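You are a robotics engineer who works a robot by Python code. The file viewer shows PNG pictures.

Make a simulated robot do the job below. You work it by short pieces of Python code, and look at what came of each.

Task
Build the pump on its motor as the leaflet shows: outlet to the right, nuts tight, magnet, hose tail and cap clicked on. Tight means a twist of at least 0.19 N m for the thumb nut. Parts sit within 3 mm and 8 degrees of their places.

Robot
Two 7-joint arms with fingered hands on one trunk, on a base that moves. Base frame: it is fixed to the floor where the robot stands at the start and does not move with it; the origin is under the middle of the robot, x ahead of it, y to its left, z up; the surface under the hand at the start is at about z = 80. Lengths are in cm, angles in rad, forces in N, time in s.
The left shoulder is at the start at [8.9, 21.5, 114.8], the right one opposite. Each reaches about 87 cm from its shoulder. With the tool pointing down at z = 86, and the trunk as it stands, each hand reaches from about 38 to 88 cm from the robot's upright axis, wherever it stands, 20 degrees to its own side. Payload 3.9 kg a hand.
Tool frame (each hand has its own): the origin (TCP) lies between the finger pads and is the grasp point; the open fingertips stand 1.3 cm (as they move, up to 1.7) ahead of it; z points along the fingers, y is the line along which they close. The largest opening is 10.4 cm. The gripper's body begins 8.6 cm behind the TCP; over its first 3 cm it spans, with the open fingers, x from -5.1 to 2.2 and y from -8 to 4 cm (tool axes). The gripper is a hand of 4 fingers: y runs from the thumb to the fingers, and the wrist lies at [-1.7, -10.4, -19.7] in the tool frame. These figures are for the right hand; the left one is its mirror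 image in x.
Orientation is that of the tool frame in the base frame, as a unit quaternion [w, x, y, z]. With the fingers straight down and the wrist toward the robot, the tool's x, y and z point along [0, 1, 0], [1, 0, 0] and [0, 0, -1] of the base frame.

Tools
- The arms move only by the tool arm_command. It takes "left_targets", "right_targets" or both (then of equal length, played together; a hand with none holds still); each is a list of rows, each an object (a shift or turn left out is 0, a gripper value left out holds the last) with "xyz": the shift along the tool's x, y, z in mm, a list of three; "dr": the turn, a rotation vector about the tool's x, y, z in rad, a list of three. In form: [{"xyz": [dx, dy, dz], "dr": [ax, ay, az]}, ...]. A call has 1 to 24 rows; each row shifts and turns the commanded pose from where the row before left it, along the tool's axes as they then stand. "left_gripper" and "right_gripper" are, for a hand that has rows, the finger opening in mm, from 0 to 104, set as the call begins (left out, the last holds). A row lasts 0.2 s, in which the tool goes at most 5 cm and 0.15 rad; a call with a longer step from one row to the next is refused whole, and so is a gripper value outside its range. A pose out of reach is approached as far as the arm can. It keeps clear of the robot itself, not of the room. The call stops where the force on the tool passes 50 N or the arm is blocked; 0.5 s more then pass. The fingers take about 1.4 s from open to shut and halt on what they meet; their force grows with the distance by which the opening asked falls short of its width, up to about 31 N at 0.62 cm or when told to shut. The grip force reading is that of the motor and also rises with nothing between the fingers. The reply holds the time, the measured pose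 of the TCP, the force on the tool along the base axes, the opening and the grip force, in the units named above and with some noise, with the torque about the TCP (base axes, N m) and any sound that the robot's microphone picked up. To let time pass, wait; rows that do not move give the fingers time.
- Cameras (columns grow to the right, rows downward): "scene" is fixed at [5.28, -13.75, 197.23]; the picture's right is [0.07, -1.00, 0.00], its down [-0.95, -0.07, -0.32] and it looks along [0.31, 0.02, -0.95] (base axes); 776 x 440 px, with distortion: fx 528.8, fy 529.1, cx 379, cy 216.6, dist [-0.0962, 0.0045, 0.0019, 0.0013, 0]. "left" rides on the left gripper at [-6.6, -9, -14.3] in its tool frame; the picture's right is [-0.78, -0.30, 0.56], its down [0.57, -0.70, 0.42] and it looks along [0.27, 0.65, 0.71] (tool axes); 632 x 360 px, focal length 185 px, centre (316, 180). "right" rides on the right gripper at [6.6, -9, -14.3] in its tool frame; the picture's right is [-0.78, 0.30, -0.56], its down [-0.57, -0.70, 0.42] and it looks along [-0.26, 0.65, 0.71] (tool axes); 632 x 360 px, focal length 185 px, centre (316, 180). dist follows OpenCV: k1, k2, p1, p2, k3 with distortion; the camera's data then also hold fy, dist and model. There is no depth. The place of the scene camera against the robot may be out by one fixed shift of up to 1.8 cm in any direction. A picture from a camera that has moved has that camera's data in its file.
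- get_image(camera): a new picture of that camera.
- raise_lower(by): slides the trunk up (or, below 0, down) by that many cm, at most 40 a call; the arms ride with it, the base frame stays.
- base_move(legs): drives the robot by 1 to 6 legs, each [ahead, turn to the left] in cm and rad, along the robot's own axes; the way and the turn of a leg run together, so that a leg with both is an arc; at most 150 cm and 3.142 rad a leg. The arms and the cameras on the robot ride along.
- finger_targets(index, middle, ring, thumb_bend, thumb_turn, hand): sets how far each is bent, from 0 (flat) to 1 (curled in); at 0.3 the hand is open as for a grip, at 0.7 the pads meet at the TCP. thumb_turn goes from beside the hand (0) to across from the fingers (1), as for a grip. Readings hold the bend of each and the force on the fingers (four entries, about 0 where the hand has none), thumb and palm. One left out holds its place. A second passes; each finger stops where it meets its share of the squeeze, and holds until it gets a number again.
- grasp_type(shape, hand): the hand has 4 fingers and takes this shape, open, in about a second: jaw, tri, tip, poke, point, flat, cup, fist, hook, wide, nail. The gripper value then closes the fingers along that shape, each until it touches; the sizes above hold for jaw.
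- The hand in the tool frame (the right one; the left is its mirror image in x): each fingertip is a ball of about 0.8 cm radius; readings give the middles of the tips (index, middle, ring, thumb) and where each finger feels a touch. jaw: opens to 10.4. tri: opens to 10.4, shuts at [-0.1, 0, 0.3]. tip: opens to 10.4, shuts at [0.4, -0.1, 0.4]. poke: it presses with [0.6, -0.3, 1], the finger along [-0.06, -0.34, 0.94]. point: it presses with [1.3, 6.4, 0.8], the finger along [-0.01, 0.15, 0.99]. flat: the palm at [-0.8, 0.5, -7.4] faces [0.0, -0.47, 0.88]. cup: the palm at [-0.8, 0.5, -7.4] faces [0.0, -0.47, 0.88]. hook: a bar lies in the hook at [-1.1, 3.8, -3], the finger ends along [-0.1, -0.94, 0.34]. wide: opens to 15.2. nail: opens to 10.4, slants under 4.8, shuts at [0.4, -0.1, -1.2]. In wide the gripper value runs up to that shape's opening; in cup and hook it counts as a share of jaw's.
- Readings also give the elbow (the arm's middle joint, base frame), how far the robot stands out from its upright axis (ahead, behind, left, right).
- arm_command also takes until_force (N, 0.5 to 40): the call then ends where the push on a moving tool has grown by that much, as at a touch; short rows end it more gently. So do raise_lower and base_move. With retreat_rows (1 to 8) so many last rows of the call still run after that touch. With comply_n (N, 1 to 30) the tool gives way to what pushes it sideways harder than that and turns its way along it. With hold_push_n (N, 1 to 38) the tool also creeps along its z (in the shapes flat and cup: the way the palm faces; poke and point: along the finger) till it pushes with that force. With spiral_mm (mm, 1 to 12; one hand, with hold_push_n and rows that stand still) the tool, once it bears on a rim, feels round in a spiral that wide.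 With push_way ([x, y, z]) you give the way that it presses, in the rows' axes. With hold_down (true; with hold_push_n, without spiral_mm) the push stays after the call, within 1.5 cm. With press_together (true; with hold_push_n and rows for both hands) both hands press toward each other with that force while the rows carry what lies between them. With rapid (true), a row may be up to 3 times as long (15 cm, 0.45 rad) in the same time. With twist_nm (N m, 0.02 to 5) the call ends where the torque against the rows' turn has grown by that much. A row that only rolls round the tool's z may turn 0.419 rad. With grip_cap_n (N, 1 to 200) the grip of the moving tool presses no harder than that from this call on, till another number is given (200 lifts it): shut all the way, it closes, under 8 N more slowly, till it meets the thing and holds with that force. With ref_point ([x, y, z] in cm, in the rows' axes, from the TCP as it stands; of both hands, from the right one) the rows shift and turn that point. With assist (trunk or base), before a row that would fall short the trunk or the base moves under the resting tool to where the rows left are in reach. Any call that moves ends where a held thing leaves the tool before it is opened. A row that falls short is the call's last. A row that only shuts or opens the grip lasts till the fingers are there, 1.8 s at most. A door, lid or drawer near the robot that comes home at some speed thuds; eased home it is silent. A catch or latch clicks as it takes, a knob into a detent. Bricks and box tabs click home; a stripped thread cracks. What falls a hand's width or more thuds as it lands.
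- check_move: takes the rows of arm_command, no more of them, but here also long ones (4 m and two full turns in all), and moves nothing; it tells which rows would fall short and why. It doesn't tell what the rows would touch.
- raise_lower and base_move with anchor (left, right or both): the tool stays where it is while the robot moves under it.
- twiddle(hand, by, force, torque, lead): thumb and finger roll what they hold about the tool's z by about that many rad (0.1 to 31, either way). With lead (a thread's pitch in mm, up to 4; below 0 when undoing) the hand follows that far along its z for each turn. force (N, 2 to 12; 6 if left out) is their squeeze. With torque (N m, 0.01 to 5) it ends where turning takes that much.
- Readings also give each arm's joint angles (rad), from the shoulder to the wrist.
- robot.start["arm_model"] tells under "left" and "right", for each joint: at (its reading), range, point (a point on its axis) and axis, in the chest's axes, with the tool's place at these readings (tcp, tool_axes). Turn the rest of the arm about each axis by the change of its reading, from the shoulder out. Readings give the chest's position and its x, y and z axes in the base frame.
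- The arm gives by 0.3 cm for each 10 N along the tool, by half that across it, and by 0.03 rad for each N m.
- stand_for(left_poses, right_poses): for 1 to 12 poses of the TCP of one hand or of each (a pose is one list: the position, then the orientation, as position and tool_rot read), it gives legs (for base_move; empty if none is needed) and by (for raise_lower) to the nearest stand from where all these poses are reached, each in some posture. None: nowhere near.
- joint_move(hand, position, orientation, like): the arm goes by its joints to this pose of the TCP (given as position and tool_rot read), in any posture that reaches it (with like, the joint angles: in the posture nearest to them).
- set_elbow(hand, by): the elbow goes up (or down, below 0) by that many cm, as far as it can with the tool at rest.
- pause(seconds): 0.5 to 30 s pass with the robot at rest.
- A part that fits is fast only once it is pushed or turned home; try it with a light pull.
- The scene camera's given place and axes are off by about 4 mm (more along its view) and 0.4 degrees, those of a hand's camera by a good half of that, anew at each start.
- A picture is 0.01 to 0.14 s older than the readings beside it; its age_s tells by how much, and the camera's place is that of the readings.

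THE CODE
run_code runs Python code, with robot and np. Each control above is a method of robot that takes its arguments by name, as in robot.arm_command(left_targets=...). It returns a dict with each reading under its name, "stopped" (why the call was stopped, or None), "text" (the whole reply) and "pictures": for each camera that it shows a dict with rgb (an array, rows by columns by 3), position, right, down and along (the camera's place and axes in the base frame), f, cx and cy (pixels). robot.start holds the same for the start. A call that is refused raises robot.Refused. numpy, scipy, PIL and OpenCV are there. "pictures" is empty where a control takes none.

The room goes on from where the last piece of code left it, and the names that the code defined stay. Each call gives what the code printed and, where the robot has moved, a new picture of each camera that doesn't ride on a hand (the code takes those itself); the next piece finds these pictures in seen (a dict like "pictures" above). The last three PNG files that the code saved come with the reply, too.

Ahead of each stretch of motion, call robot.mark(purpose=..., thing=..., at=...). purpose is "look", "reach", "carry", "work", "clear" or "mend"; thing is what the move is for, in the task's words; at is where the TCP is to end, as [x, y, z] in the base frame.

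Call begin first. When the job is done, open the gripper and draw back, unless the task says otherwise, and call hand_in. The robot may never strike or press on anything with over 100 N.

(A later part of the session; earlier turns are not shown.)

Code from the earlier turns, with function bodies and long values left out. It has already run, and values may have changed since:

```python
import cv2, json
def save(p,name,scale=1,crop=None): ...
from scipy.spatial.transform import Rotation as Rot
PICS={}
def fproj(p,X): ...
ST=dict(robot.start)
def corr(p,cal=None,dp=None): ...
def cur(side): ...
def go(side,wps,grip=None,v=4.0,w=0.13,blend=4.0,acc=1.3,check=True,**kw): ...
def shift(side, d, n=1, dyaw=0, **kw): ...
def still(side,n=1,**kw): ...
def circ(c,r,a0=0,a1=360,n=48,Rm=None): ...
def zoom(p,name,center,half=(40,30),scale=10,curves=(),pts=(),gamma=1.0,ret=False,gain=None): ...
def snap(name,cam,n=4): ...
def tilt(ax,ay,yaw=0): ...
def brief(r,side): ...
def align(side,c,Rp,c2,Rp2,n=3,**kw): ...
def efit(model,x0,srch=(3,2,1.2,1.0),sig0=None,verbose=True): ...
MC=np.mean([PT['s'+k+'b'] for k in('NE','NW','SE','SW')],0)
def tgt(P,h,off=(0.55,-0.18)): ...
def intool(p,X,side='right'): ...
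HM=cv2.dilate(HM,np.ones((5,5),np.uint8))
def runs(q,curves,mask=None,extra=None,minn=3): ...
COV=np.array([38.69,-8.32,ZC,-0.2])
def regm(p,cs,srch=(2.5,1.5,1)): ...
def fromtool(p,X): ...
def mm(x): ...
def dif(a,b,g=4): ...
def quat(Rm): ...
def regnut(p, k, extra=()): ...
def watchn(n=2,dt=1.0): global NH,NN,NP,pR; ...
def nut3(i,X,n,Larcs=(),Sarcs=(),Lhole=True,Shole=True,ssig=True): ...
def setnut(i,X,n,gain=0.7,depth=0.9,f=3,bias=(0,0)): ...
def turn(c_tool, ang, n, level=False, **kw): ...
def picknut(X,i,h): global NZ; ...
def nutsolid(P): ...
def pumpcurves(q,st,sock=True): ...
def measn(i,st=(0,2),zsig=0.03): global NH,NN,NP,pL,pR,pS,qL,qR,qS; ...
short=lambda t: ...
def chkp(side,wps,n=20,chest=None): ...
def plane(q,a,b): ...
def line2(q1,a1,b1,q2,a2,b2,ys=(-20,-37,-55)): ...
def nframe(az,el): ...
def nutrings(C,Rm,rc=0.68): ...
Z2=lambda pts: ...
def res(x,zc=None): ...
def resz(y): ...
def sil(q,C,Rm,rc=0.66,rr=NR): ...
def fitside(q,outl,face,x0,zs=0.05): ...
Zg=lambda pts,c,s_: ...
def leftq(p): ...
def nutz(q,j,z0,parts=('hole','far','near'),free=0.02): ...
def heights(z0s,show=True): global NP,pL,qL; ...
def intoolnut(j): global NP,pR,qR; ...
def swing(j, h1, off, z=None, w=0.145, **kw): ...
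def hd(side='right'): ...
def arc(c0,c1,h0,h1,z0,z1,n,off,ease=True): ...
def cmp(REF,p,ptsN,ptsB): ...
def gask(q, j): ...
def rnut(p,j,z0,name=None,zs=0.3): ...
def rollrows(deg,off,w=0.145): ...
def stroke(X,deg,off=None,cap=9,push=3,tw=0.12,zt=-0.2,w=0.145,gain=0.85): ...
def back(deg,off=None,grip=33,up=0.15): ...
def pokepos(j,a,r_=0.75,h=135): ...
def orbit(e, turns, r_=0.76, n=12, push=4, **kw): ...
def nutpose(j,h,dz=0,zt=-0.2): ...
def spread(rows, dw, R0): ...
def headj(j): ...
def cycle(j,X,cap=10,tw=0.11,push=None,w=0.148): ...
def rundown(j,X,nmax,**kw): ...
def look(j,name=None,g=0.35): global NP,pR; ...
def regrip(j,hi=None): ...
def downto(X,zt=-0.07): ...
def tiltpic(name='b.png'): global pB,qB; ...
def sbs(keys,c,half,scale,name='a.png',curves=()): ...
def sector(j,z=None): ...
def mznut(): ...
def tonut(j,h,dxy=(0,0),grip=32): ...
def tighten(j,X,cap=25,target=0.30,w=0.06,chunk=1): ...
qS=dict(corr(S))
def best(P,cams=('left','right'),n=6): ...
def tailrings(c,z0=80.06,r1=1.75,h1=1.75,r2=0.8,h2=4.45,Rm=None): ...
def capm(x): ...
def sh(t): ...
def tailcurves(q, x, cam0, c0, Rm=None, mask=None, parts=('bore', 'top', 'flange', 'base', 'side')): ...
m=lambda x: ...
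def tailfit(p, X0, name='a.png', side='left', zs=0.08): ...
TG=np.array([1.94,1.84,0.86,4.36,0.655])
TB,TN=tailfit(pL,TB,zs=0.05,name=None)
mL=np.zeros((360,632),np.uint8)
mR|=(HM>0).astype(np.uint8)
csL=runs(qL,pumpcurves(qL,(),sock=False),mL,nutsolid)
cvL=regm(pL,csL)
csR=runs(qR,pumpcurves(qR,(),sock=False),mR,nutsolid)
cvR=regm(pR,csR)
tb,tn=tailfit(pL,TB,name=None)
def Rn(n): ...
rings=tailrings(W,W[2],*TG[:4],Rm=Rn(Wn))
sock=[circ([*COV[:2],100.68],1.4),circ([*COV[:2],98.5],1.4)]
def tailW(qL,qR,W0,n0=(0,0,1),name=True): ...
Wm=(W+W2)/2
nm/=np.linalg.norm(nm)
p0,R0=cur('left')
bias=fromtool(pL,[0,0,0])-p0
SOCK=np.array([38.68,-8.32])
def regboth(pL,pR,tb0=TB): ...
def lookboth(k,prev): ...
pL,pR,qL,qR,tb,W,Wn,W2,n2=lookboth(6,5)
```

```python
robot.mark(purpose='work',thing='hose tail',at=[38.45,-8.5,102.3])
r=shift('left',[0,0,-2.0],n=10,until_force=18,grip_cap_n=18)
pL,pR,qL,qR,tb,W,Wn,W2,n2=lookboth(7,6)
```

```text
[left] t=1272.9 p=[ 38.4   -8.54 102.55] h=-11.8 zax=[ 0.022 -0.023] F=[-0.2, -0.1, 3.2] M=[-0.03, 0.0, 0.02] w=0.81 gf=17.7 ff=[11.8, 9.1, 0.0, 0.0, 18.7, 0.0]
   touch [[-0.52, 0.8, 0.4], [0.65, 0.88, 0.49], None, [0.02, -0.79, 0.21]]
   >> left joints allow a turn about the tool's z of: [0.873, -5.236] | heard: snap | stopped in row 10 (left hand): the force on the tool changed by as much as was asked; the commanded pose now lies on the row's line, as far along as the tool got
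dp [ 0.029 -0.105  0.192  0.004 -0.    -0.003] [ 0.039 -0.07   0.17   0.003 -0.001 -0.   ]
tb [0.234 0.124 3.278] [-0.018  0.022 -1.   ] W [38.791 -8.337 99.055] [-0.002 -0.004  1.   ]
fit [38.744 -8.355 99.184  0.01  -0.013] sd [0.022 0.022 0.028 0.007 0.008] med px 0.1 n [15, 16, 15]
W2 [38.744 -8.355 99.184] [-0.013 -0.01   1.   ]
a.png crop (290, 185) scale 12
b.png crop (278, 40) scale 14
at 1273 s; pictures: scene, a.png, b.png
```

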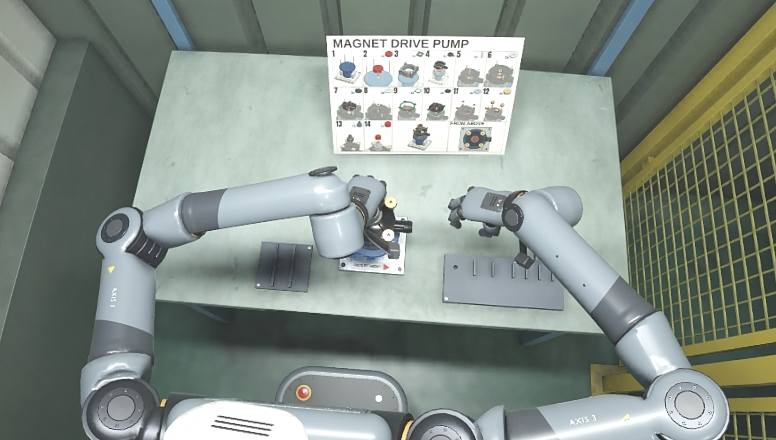

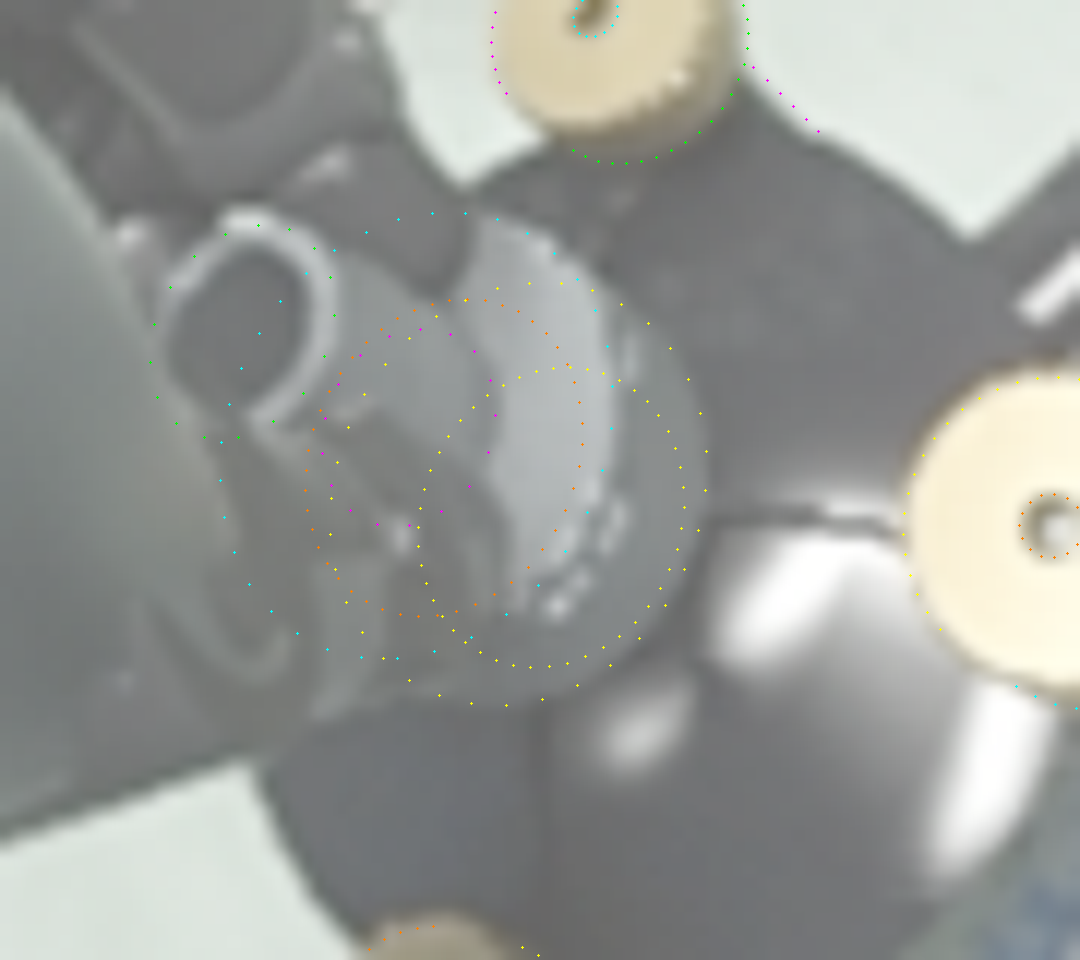

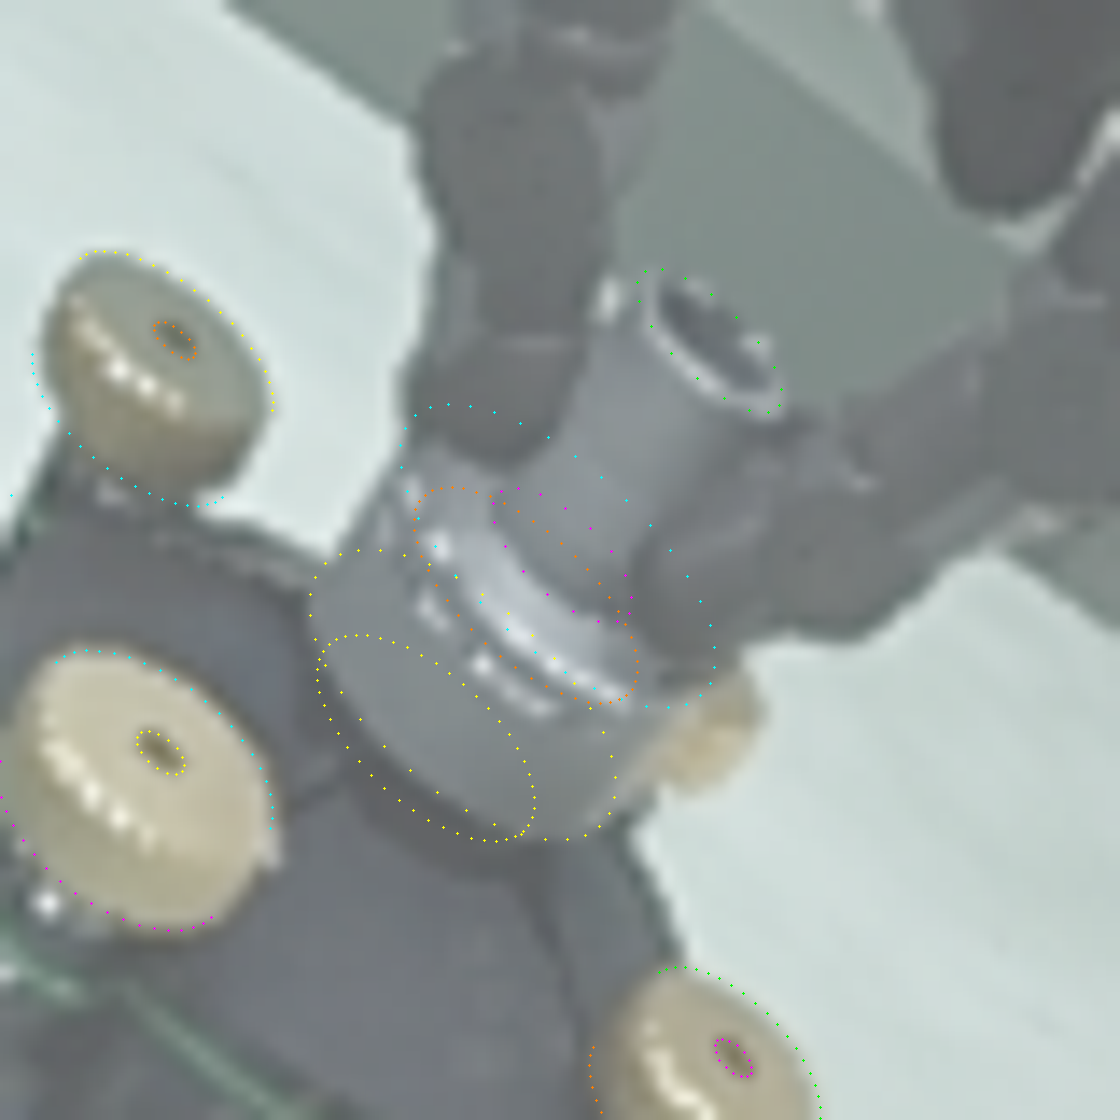

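```python
r=shift('left',[0,0,0.4],n=4,until_force=7)
pL,pR,qL,qR,tb,W,Wn,W2,n2=lookboth(8,7)
```

```text
[left] t=1274.2 p=[ 38.48  -8.43 102.67] h=-11.8 zax=[ 0.013 -0.013] F=[-0.4, 0.2, -3.7] M=[0.0, -0.02, 0.01] w=0.76 gf=17.8 ff=[9.9, 7.3, 0.0, 0.0, 14.6, 0.1]
   touch [[-0.45, 0.85, 0.46], [0.68, 0.79, 0.41], None, [0.03, -0.79, 0.28]]
   >> left joints allow a turn about the tool's z of: [0.873, -5.236]
dp [ 0.09  -0.127  0.135  0.005 -0.    -0.003] [-0.084 -0.027  0.142  0.003 -0.001  0.002]
tb [0.217 0.126 3.287] [-0.02   0.013 -1.   ] W [38.759 -8.328 99.11 ] [-0.002 -0.012  1.   ]
fit [38.73  -8.342 99.189  0.013 -0.01 ] sd [0.022 0.024 0.029 0.007 0.007] med px 0.09 n [14, 15, 16]
W2 [38.73  -8.342 99.189] [-0.01  -0.013  1.   ]
a.png crop (290, 185) scale 12
b.png crop (278, 40) scale 14
at 1274 s; pictures: scene, a.png, b.png
```

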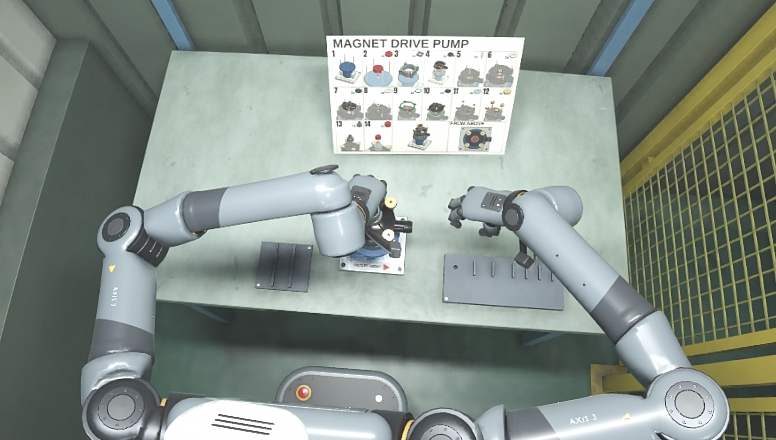

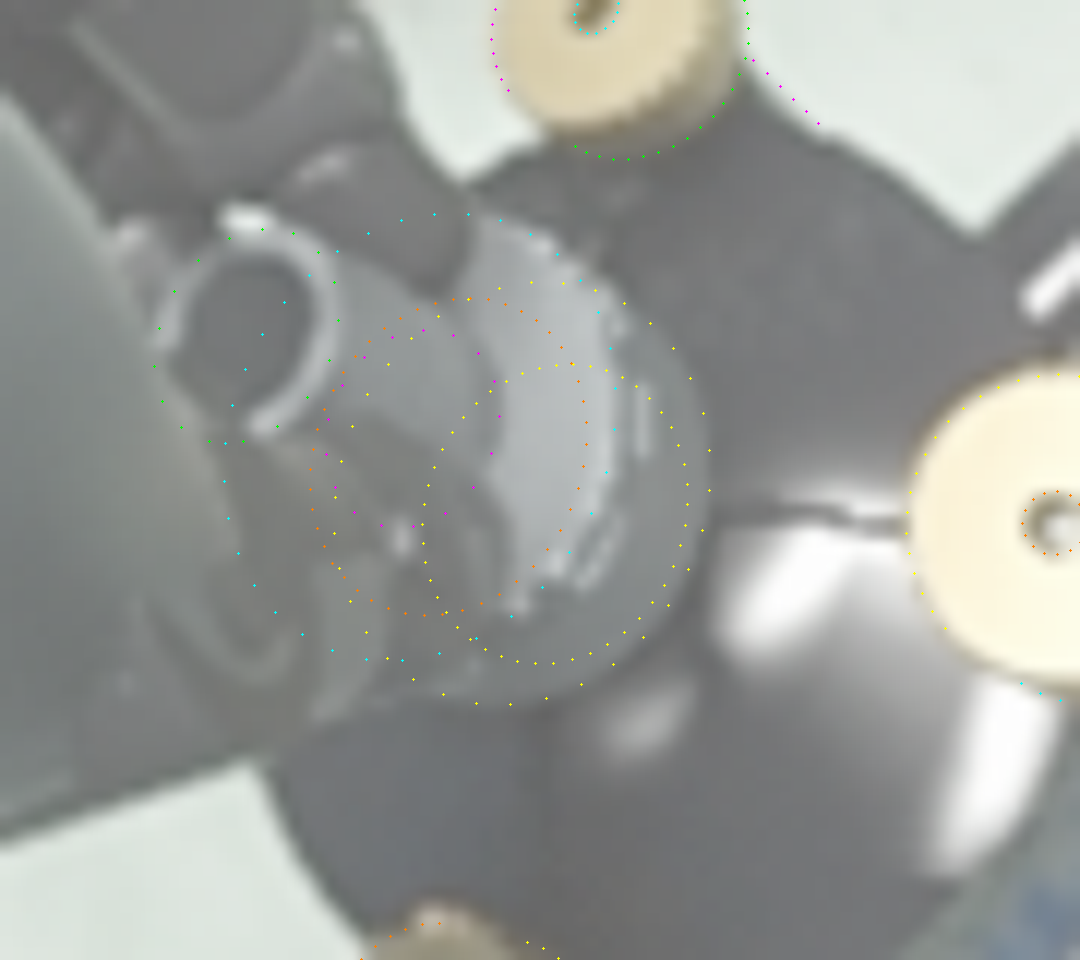

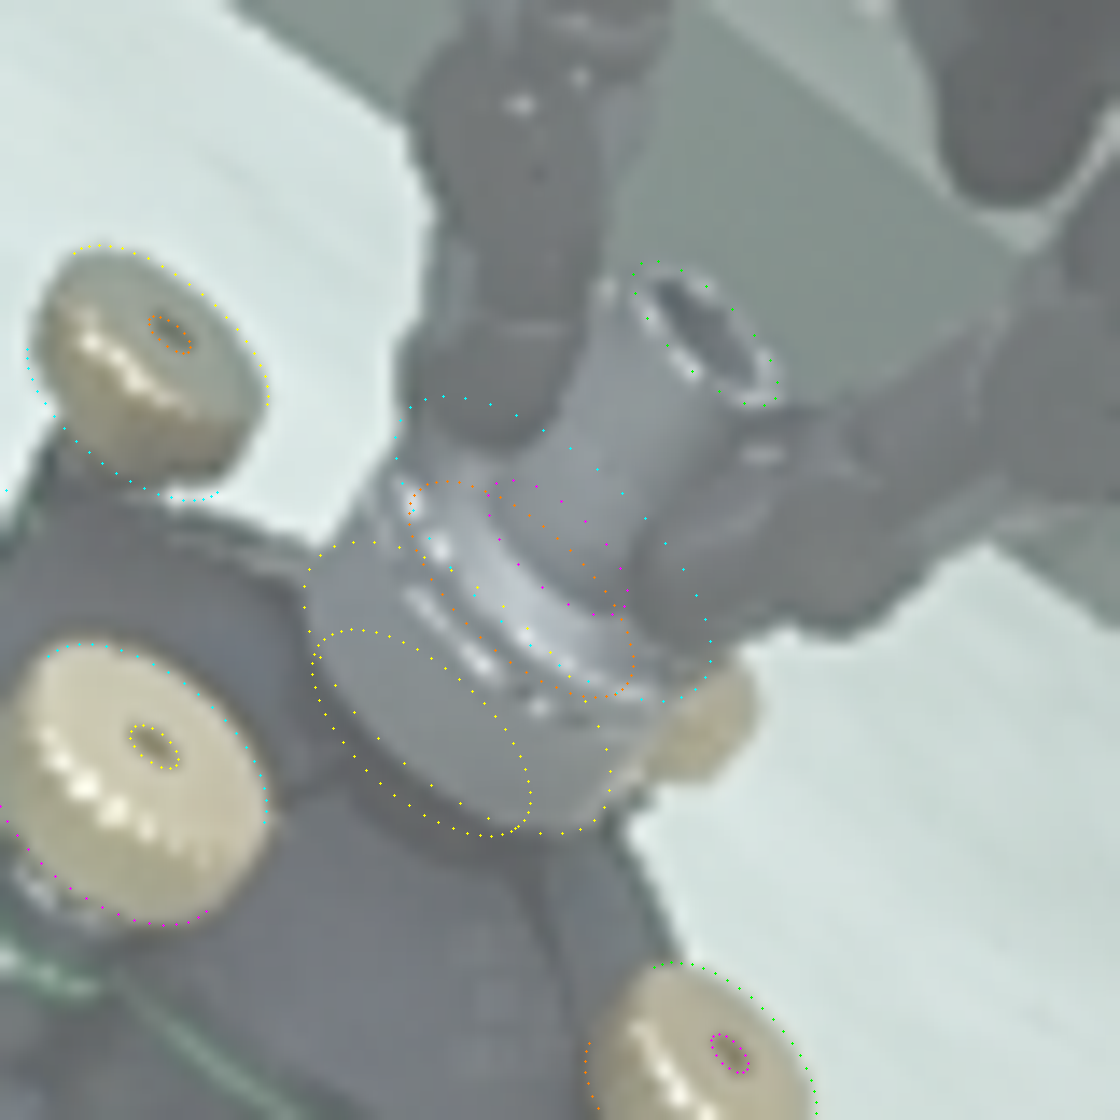

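```python
for k,p in PICS.items():
    if isinstance(p,dict) and p.get('cam')=='left' and 'tcp' in p:
        Rm=p['Rt'];print(k,p['tcp'].round(1),round(float(np.degrees(np.arctan2(Rm[1,1],Rm[0,1])))),end=' | ')
print()
print(ST['left_joints'] if 'left_joints' in ST else [k for k in ST])
pS=snap('St9','scene');
zoom(pS,'a.png',(43.41,-48.51,81),half=(40,30),scale=12)
```

```text
L1 [ 52.5  -1.4 121.4] 0 | L2 [ 52.5  -1.2 131.5] 0 | L3 [ 52.4  -1.3 131.5] 0 | L4 [ 52.4  -1.3 131.5] 0 | L5 [28.7 32.9 87.9] -3 | L6 [28.9 33.  82.1] -3 | L7 [28.8 33.  82.1] -3 | L8 [ 38.2  -8.1 102. ] -1 | L9 [ 38.   -8.3 101.3] -1 | L10 [49.6 29.2 89.6] 154 | L11 [49.7 29.1 83.7] 154 | L12 [ 38.6  -8.6 103.2] 0 | L13 [ 38.2  -8.4 102.5] 0 | L14 [ 38.2  -8.5 101.1] 0 | L15 [ 38.9  11.  104. ] -30 | L16 [ 38.8  11.  104. ] -30 | L17 [ 38.9  11.1 104. ] -30 | L18 [ 38.8  11.1 104. ] -30 | L19 [ 38.8  11.1 104. ] -30 | L20 [ 38.8  11.  104. ] -30 | L21 [ 38.8  11.1 104. ] -30 | L22 [ 38.8  11.  104. ] -30 | L23 [ 38.8  11.  103.9] -30 | L24 [ 38.8  11.  103.9] -30 | L25 [ 38.8  11.  104. ] -30 | L26 [ 38.8  11.  103.9] -30 | L27 [ 38.8  11.  103.9] -30 | L28 [ 38.8  11.  103.9] -30 | L29 [ 38.8  11.  103.9] -30 | L30 [ 38.8  11.  104. ] -30 | L31 [51.1 12.9 85.4] 0 | L32 [50.8 12.7 82.7] 0 | L33 [ 38.7  -8.3 100.8] 0 | L34 [38.3 -8.5 99. ] 0 | L35 [ 39.   11.  104.1] -30 | L36 [ 39.1  11.  104. ] -30 | L37 [ 39.1  11.  104. ] -30 | L38 [ 39.1  11.  104. ] -30 | L39 [ 39.   11.  104.1] -30 | L40 [31.9 11.7 84.5] 83 | L41 [31.5 11.9 82.1] 83 | L42 [31.5 11.8 83.6] 83 | L43 [ 38.7  -8.4 100. ] -7 | L44 [38.4 -8.4 99.4] -7 | L45 [38.4 -8.4 97.9] -7 | L46 [38.4 -8.4 97.9] -7 | L47 [38.5 -8.4 97.4] -7 | L48 [ 38.9  11.1 104. ] -30 | L49 [ 38.9  11.  104. ] -30 | L50 [ 38.9  11.  104. ] -30 | L51 [ 38.8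  11.  104. ] -30 | L52 [ 38.9  11.1 104. ] -30 | L53 [ 38.9  11.1 104. ] -30 | LL69 [ 38.9  11.1 104. ] -30 | LL70 [ 38.8  11.1 104. ] -30 | LL71 [ 38.9  11.1 104. ] -30 | LL76 [ 38.8  10.9 104.1] -30 | LL83 [ 38.8  11.  104.1] -30 | LL84 [ 38.8  11.  104.1] -30 | LL85 [ 38.8  11.  104.1] -30 | L60 [ 38.9  11.  104. ] -30 | LL97 [ 38.9  11.1 104.1] -30 | LL98 [ 38.9  11.1 104.1] -30 | LL99 [ 38.9  11.1 104.1] -30 | LL107 [ 38.8  11.1 104.1] -30 | LL108 [ 38.9  11.  104. ] -30 | LL109 [ 38.8  11.  104.1] -30 | L61 [ 38.8  11.  104. ] -30 | LL114 [ 38.6  10.9 104.1] -30 | LL115 [ 38.6  10.9 104.1] -30 | LL116 [ 38.6  10.9 104.1] -30 | LL121 [ 38.9  11.1 104. ] -30 | LL122 [ 38.9  11.  104. ] -30 | LL123 [ 38.9  11.  104. ] -30 | LL124 [ 38.8  11.  104. ] -30 | LL128 [ 38.9  11.1 104. ] -30 | LL129 [ 38.8  11.1 104. ] -30 | LL133 [ 38.8  11.1 104. ] -30 | LL134 [ 38.8  11.1 104. ] -30 | LL135 [ 38.8  11.1 104. ] -30 | L_a [ 38.8  11.1 104. ] -30 | L_b [ 10.   52.9 100.1] 50 | L_c [ 39.   11.  103.9] -28 | LL141 [ 39.   11.  103.9] -28 | LL144 [ 39.   11.  103.9] -28 | LL145 [ 39.   11.  103.9] -28 | LL148 [ 39.   11.  103.9] -28 | LL149 [ 39.   10.9 104. ] -28 | LL152 [ 39.  11. 104.] -28 | LL153 [ 39.1  10.9 103.9] -28 | LL169 [ 39.1  10.9 104. ] -28 | LL171 [ 39.   10.9 104. ] -28 | LL172 [ 38.9  11.1 104. ] -28 | LL173 [ 39.   10.9 104.1] -28 | LL187 [ 39.   10.9 104.1] -28 | LL188 [ 39.   10.9 104.1] -28 | LLk1 [ 39.1  11.  103.9] -28 | LLk [ 39.   10.7 103.9] -28 | Lt0 [76.8 23.9 94. ] 18 | Lt1 [82.8 24.1 86.4] 18 | Lt2 [82.9 23.9 83.4] 18 | Lt3 [82.9 23.9 84.3] 18 | Lt4 [ 38.8  -8.6 105.1] -12 | Lt5 [ 38.5  -8.5 104.5] -12 | Lt6 [ 38.5  -8.5 103.5] -12 | Lt7 [ 38.4  -8.5 102.5] -12 | Lt8 [ 38.5  -8.4 102.7] -12 | 
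['stopped', 'text', 'clock', 'left_position', 'left_tool_rot', 'left_wrist_force', 'left_moment', 'left_grip_width', 'left_finger_force', 'left_shape', 'left_bend', 'left_finger forces', 'left_fingertips', 'left_joint angles', 'left_elbow', 'right_position', 'right_tool_rot', 'right_wrist_force', 'right_moment', 'right_grip_width', 'right_finger_force', 'right_shape', 'right_bend', 'right_finger forces', 'right_fingertips', 'right_joint angles', 'right_elbow', 'trunk travel left (down, up)', 'robot x, y, heading', 'stands out', 'chest position', 'chest axes', 'arm_model', "right joints allow a turn about the tool's z of", 'right_touch', 'stopped in row 7 (right hand)', 'left_mean force', 'right_mean force', 'heard', "left joints allow a turn about the tool's z of", 'left_touch', 'stopped in row 17 (left hand)', 'stopped in row 15 (left hand)', 'stopped in row 8 (right hand)', 'stopped in row 3 (right hand)', 'stopped in row 11 (right hand)', 'stopped in row 5 (left hand)', 'stopped in row 9 (left hand)', 'stopped in row 10 (right hand)', 'stopped in row 13 (right hand)', 'stopped in row 5 (right hand)', 'stopped in row 9 (right hand)', 'stopped in row 4 (right hand)', 'fingers rolled', 'strokes', 'stopped in row 12 (right hand)', 'stopped in row 22 (right hand)', 'stopped in row 6 (right hand)', 'stopped in row 2 (right hand)', 'stopped in row 7 (left hand)', 'stopped in row 10 (left hand)']
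a.png crop (506, 205) scale 12
at 1274 s; pictures: a.png
```

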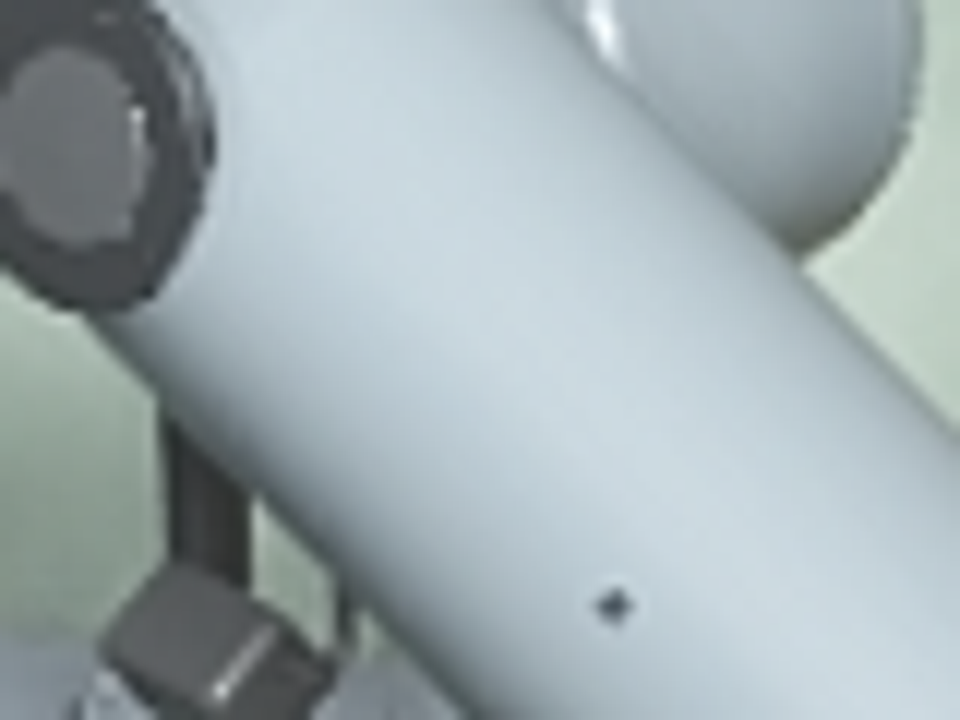

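```python
ks=[k for k,p in PICS.items() if isinstance(p,dict) and p.get('cam')=='right' and 'tcp' in p]
for k in ks[-45:]:
    p=PICS[k];Rm=p['Rt'];print(k,p['tcp'].round(1),round(float(np.degrees(np.arctan2(Rm[1,1],Rm[0,1])))),end=' | ')
print()
CAP=np.array([43.41,-48.51,81.43])
qS['_c']=1
zoom(qS,'a.png',CAP,half=(24,20),scale=20,curves=[circ(CAP,1.2),circ(CAP-[0,0,1.37],1.2)])
qL=corr(pL);qL['_c']=1
zoom(qL,'b.png',CAP,half=(24,20),scale=20,curves=[circ(CAP,1.2),circ(CAP-[0,0,1.37],1.2)])
print(chkp('left',[(38.5,-8.4,108,-12),(39,11,106,-26)]))
for h in(30,40,50):
    print(h,chkp('right',[(43.4,-48.5,92,h),(43.4,-48.5,85,h)]),chkp('right',[(43.4,-48.5,85,h),(43.4,-48.5,81.4,h),(43,-45,100,h),(39,-20,108,h),(38.7,-8.3,108,h),(38.7,-8.3,103,h)]))
print(ST['right_joint angles'],ST['right_fingertips'],ST['left_fingertips'])
```

```text
R139 [ 10.  -53.  102.8] 20 | R140 [ 35.  -11.9 101. ] 128 | R141 [ 35.  -11.9 101. ] 128 | R142 [ 35.  -12.   99.3] 128 | R143 [ 35.  -11.9  99.4] 98 | R144 [ 35.5 -11.6 101.2] 128 | R146 [ 35.5 -11.6 101.2] 128 | R147 [ 35.5 -11.7 100.7] -26 | R150 [ 35.4 -11.5 101.1] 150 | R151 [ 35.4 -11.4  99.3] 104 | R154 [ 35.2 -11.3  99.2] 172 | R155 [ 35.6 -11.8  99.1] 77 | R156 [ 35.7 -11.9  99.2] 77 | R157 [ 35.  -11.1  99.3] 172 | R158 [ 35.  -11.1  99.3] 172 | R159 [ 35.2 -11.2  99.3] 172 | R160 [ 35.3 -11.4  99.1] 172 | R161 [ 35.  -11.4  99. ] 172 | R162 [ 35.  -11.4  98.9] 172 | R163 [ 35.2 -11.3  98.9] 172 | R164 [ 35.1 -11.3  98.9] 172 | R165 [ 35.2 -11.5  98.9] 172 | R166 [ 35.1 -11.4  99. ] 172 | R167 [ 35.1 -11.3  99.3] 172 | R168 [ 35.6 -11.4 102.8] 135 | R170 [ 35.8 -11.5 100.8] 135 | R174 [ 35.1 -11.4 100.9] -176 | R175 [ 35.1 -11.3  99.3] -176 | R176 [ 35.1 -11.5  99.4] 175 | R177 [ 35.1 -11.4  99.3] 176 | R178 [ 35.1 -11.4  99.1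] 175 | R179 [ 35.1 -11.4  99.2] 173 | R180 [ 35.2 -11.3  99.2] 166 | R181 [ 35.1 -11.4  99. ] 171 | R184 [ 35.3 -11.4  99. ] 160 | R186 [ 41.8  -4.7 101. ] 178 | Rk1 [42.7 -4.3 99. ] 118 | Rk3 [34.8 -4.1 99.1] 27 | R265 [ 35.2 -11.9  99.1] 172 | Rt0 [ 35.1 -27.  104.9] 100 | Rt4 [ 38.1 -28.1  98.9] 66 | Rt5 [ 38.2 -28.1  98.9] 66 | Rt6 [ 38.2 -28.1  98.9] 66 | Rt7 [ 38.  -28.1  98.9] 66 | Rt8 [ 38.2 -28.1  98.9] 66 | 
a.png crop (523, 214) scale 20
b.png crop (515, 53) scale 20
OK
30 OK short: row 22, 23, 24 (row 22: the arm would meet the other arm; short by 2.3 cm and 0.0 rad; the last pose is
40 OK short: row 22, 23, 24 (row 22: the arm would meet the other arm; short by 0.5 cm and 0.0 rad; the last pose is
50 OK short: row 24 (row 24: the arm would meet the other arm; short by 0.6 cm and 0.0 rad; another posture of the a
[1.494, 1.759, -1.695, 2.112, 2.211, -0.717, -0.848] [[0.87, 2.48, 0.48], [-1.04, 2.45, 0.4], [-3.12, -0.78, -5.39], [-0.07, -2.48, 0.25]] [[-0.85, 1.22, 0.49], [1.11, 1.18, 0.37], [3.09, -0.34, -6.41], [0.11, -1.35, 0.31]]
at 1274 s; pictures: scene, a.png, b.png
```

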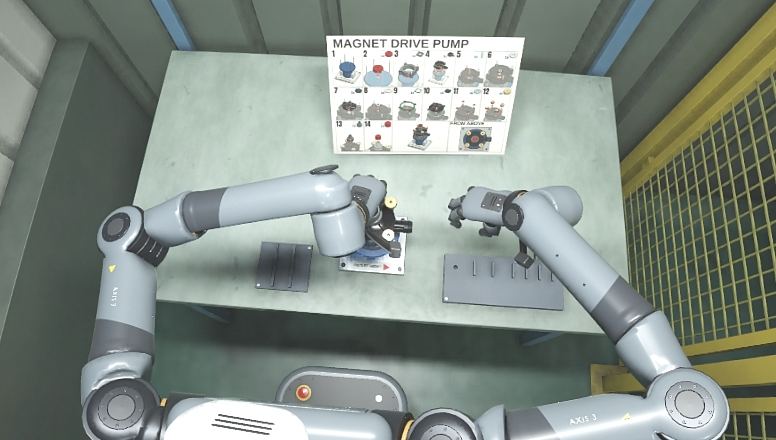

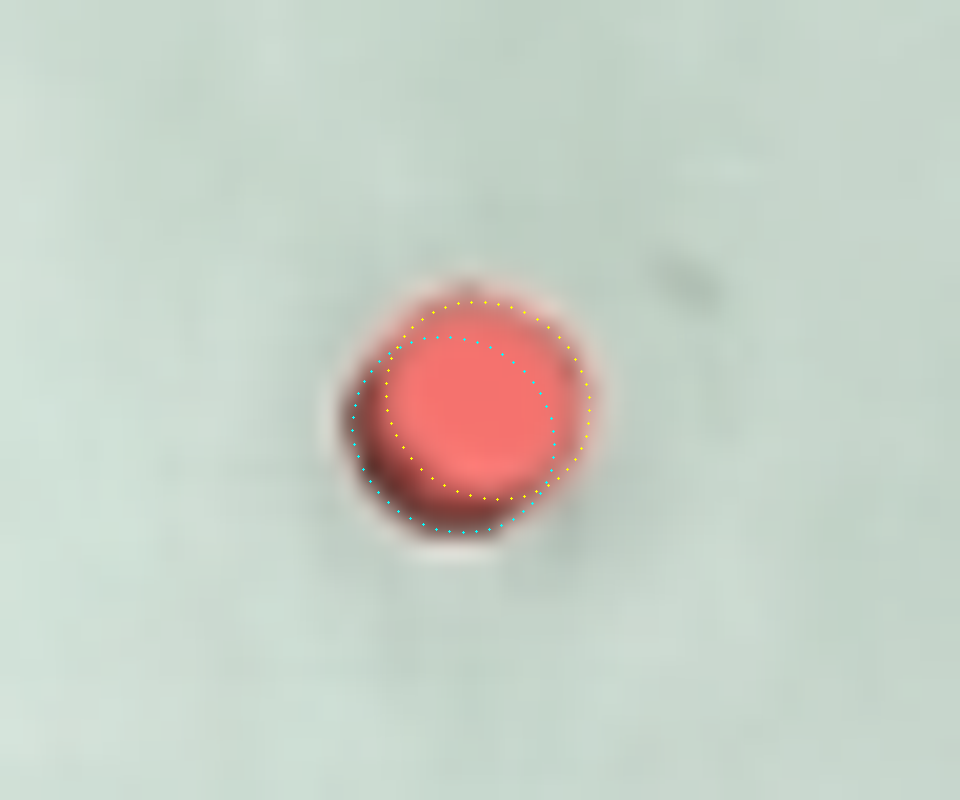

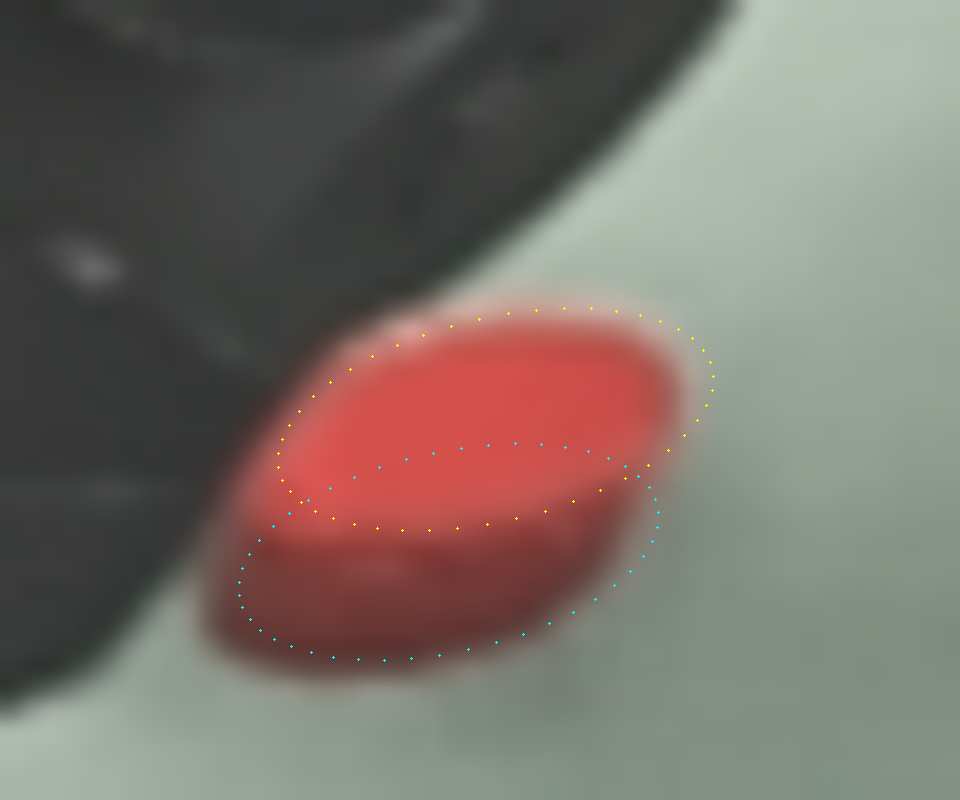

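```python
robot.mark(purpose='clear',thing='hose tail',at=[39,11,105])
r=still('left',2,grip=28,quiet=True);brief(r,'left');print(ST['left_fingertips'])
p0,_=cur('left')
r=go('left',[(p0[0],p0[1],108.5,-12),(39,11,106,-26)],v=3.5,blend=2.0,acc=0.9)
HC=45
t=tgt(CAP,HC,off=(-0.14,0.08))
robot.mark(purpose='reach',thing='red cap',at=[t[0],t[1],81.5])
r=go('right',[(t[0],t[1],90,HC),(t[0],t[1],84.2,HC)],grip=38,v=4.0,blend=4.0)
pR=snap('Rc0','right');pL=snap('Lc0','left');pS=snap('Sc0','scene')
save(pL,'a.png',2);zoom(pR,'b.png',CAP,half=(50,45),scale=10,gamma=0.8,curves=[circ(CAP,1.25),circ(CAP-[0,0,1.37],1.25)])
```

```text
[left] t=1276.1 p=[ 38.43  -8.5  102.64] h=-11.9 zax=[ 0.014 -0.014] F=[-0.39, 0.15, -0.18] M=[0.0, -0.05, 0.02] w=2.82 gf=0.1 ff=[0.0, 0.1, 0.0, 0.0, 0.0, 0.0]
   >> left joints allow a turn about the tool's z of: [0.873, -5.236]
[[-0.92, 2.24, 0.44], [1.12, 2.16, 0.28], [3.0, -0.71, -5.42], [0.0, -2.32, 0.32]]
[left] t=1278.5 p=[ 38.94  11.18 106.1 ] h=-26.2 zax=[ 0.004 -0.002] F=[0.8, -0.3, -0.4] M=[-0.01, 0.01, -0.01] w=2.8 gf=0.1 ff=[0.0, 0.0, 0.0, 0.1, 0.0, 0.0]
   >> left joints allow a turn about the tool's z of: [0.175, -5.76]
[right] t=1281.0 p=[ 43.11 -48.58  84.1 ] h=45.1 zax=[ 0.002 -0.001] F=[0.3, -0.8, 0.2] M=[-0.04, 0.01, -0.01] w=3.76 gf=0.0 ff=[0.0, 0.0, 0.0, 0.0, 0.0, 0.0]
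   >> right joints allow a turn about the tool's z of: [0.349, -1.047]
b.png crop (249, 176) scale 10
at 1281 s; pictures: scene, a.png, b.png
```

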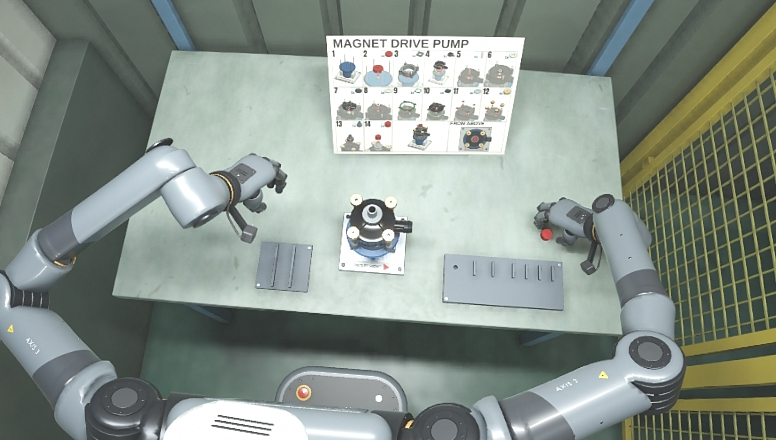

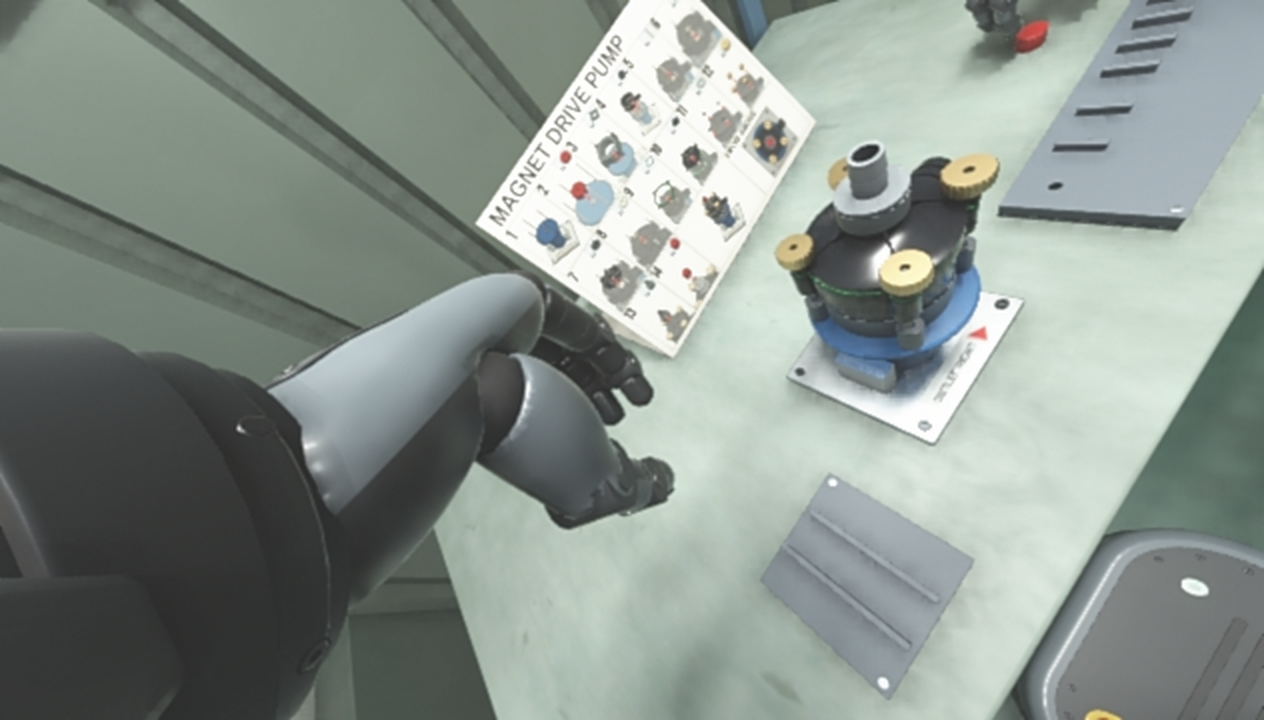

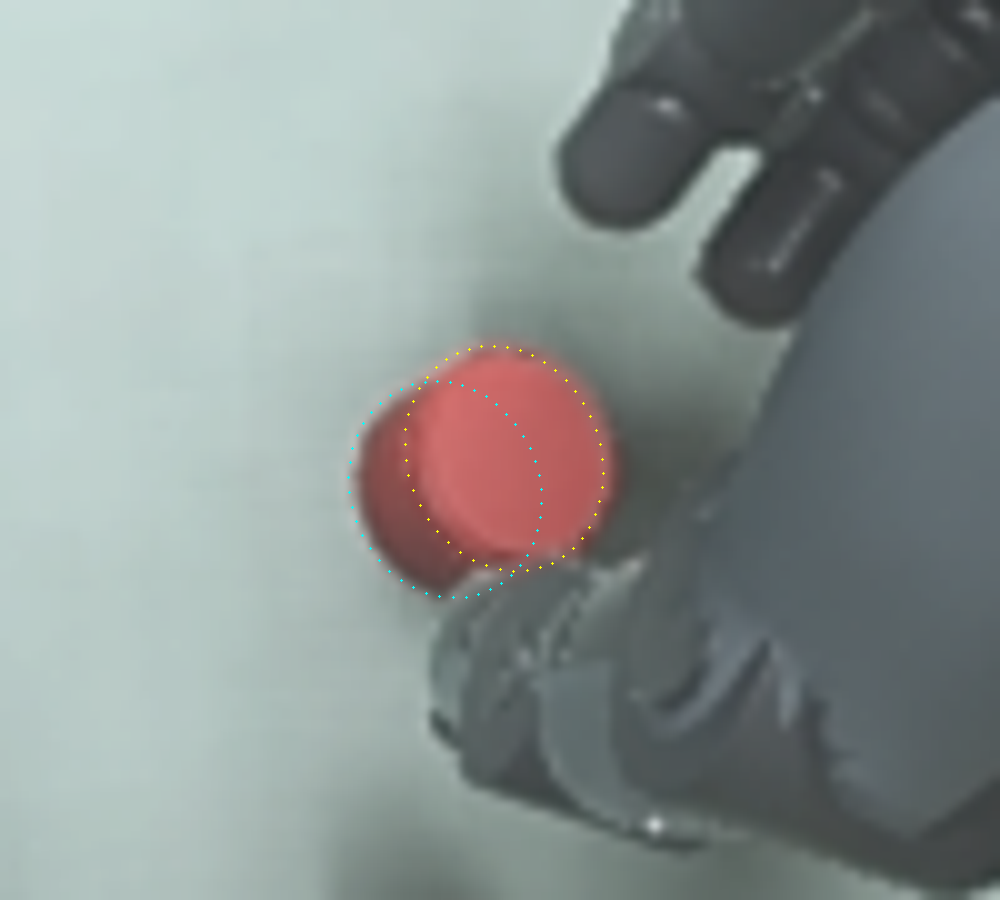

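```python
def capcurves(q,c,r,h,cam0,c0,Rm=None,mask=None,parts=('far','near','side','neartop')):
    # c: centre of the cap's top
    Rm=np.eye(3) if Rm is None else Rm
    v=np.array(c0)-cam0;a_=np.degrees(np.arctan2(v[1],v[0]));out=[]
    def ring(t,dz): t=np.radians(a_+np.array(t,float));return np.c_[r*np.cos(t),r*np.sin(t),dz+0*t]
    L=[]
    if 'far' in parts: L+=[ring(np.arange(-85,86,8),0)]
    if 'near' in parts: L+=[ring(np.arange(98,263,8),-h)]
    if 'neartop' in parts: L+=[ring(np.arange(120,241,10),0)]
    if 'side' in parts: L+=[ring([s_*93]*5,-h*np.linspace(0.1,0.9,5)) for s_ in(1,-1)]
    for d in L:
        ok=np.ones(len(d),bool)
        if mask is not None:
            d0=d*[1.25/r,1.25/r,1.37/h];u=fproj(mask[1],np.array(c0)+d0).round().astype(int);ok=mask[0][u[:,1],u[:,0]]==0
        idx=np.where(ok)[0]
        for g in np.split(idx,np.where(np.diff(idx)>1)[0]+1):
            if len(g)>=3: out.append((q,np.array(c)+d[g]@Rm.T,{}))
    return out
qR=corr(pR);qR['_c']=1
mk=np.zeros((360,632),np.uint8);cv2.fillPoly(mk,[np.array([[290,238],[296,231],[310,230],[325,222],[330,270],[285,270]])],1)
m=lambda x:capcurves(qR,[x[0],x[1],80.06+x[3]+x[4]],x[2],x[3],np.array(qR['position']),CAP,mask=(mk,qR))
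x=efit(m,[*CAP[:2],1.22,1.37,0],sig0=[.3,.3,.1,.2,.1],srch=(2.5,1.5,1))
CAPx=x;C0=np.array([x[0],x[1],80.06+x[3]+x[4]]);print('top',C0,'in tool',intool(pR,C0),'tcp',pR['tcp'])
zoom(qR,'b.png',CAP,half=(25,25),scale=18,gamma=0.8,curves=[c[1] for c in m(x)])
# scene and left
qL=corr(pL);cvL=regm(pL,runs(qL,pumpcurves(qL,(),sock=False),None,nutsolid));qL=cvL[0][0];print(pL['dp'])
zoom(qL,'a.png',(440,120),half=(70,60),scale=9,gamma=0.7,curves=tailrings([38.72,-8.335],99.16,*TG[:4])+[c[1] for c in cvL])
print(ST['right_elbow'])
```

```text
fit [ 43.462 -48.559   1.232   1.469   0.006] sd [0.064 0.017 0.016 0.048 0.098] med px 0.11 n [20, 18, 9, 5]
top [ 43.462 -48.559  81.534] in tool [-0.223  0.254  2.63 ] tcp [ 43.114 -48.579  84.104]
b.png crop (274, 196) scale 18
[ 0.043  0.064  0.116 -0.001  0.    -0.001]
a.png crop (370, 60) scale 9
[10.33, -48.58, 124.84]
at 1281 s; pictures: b.png, a.png
```

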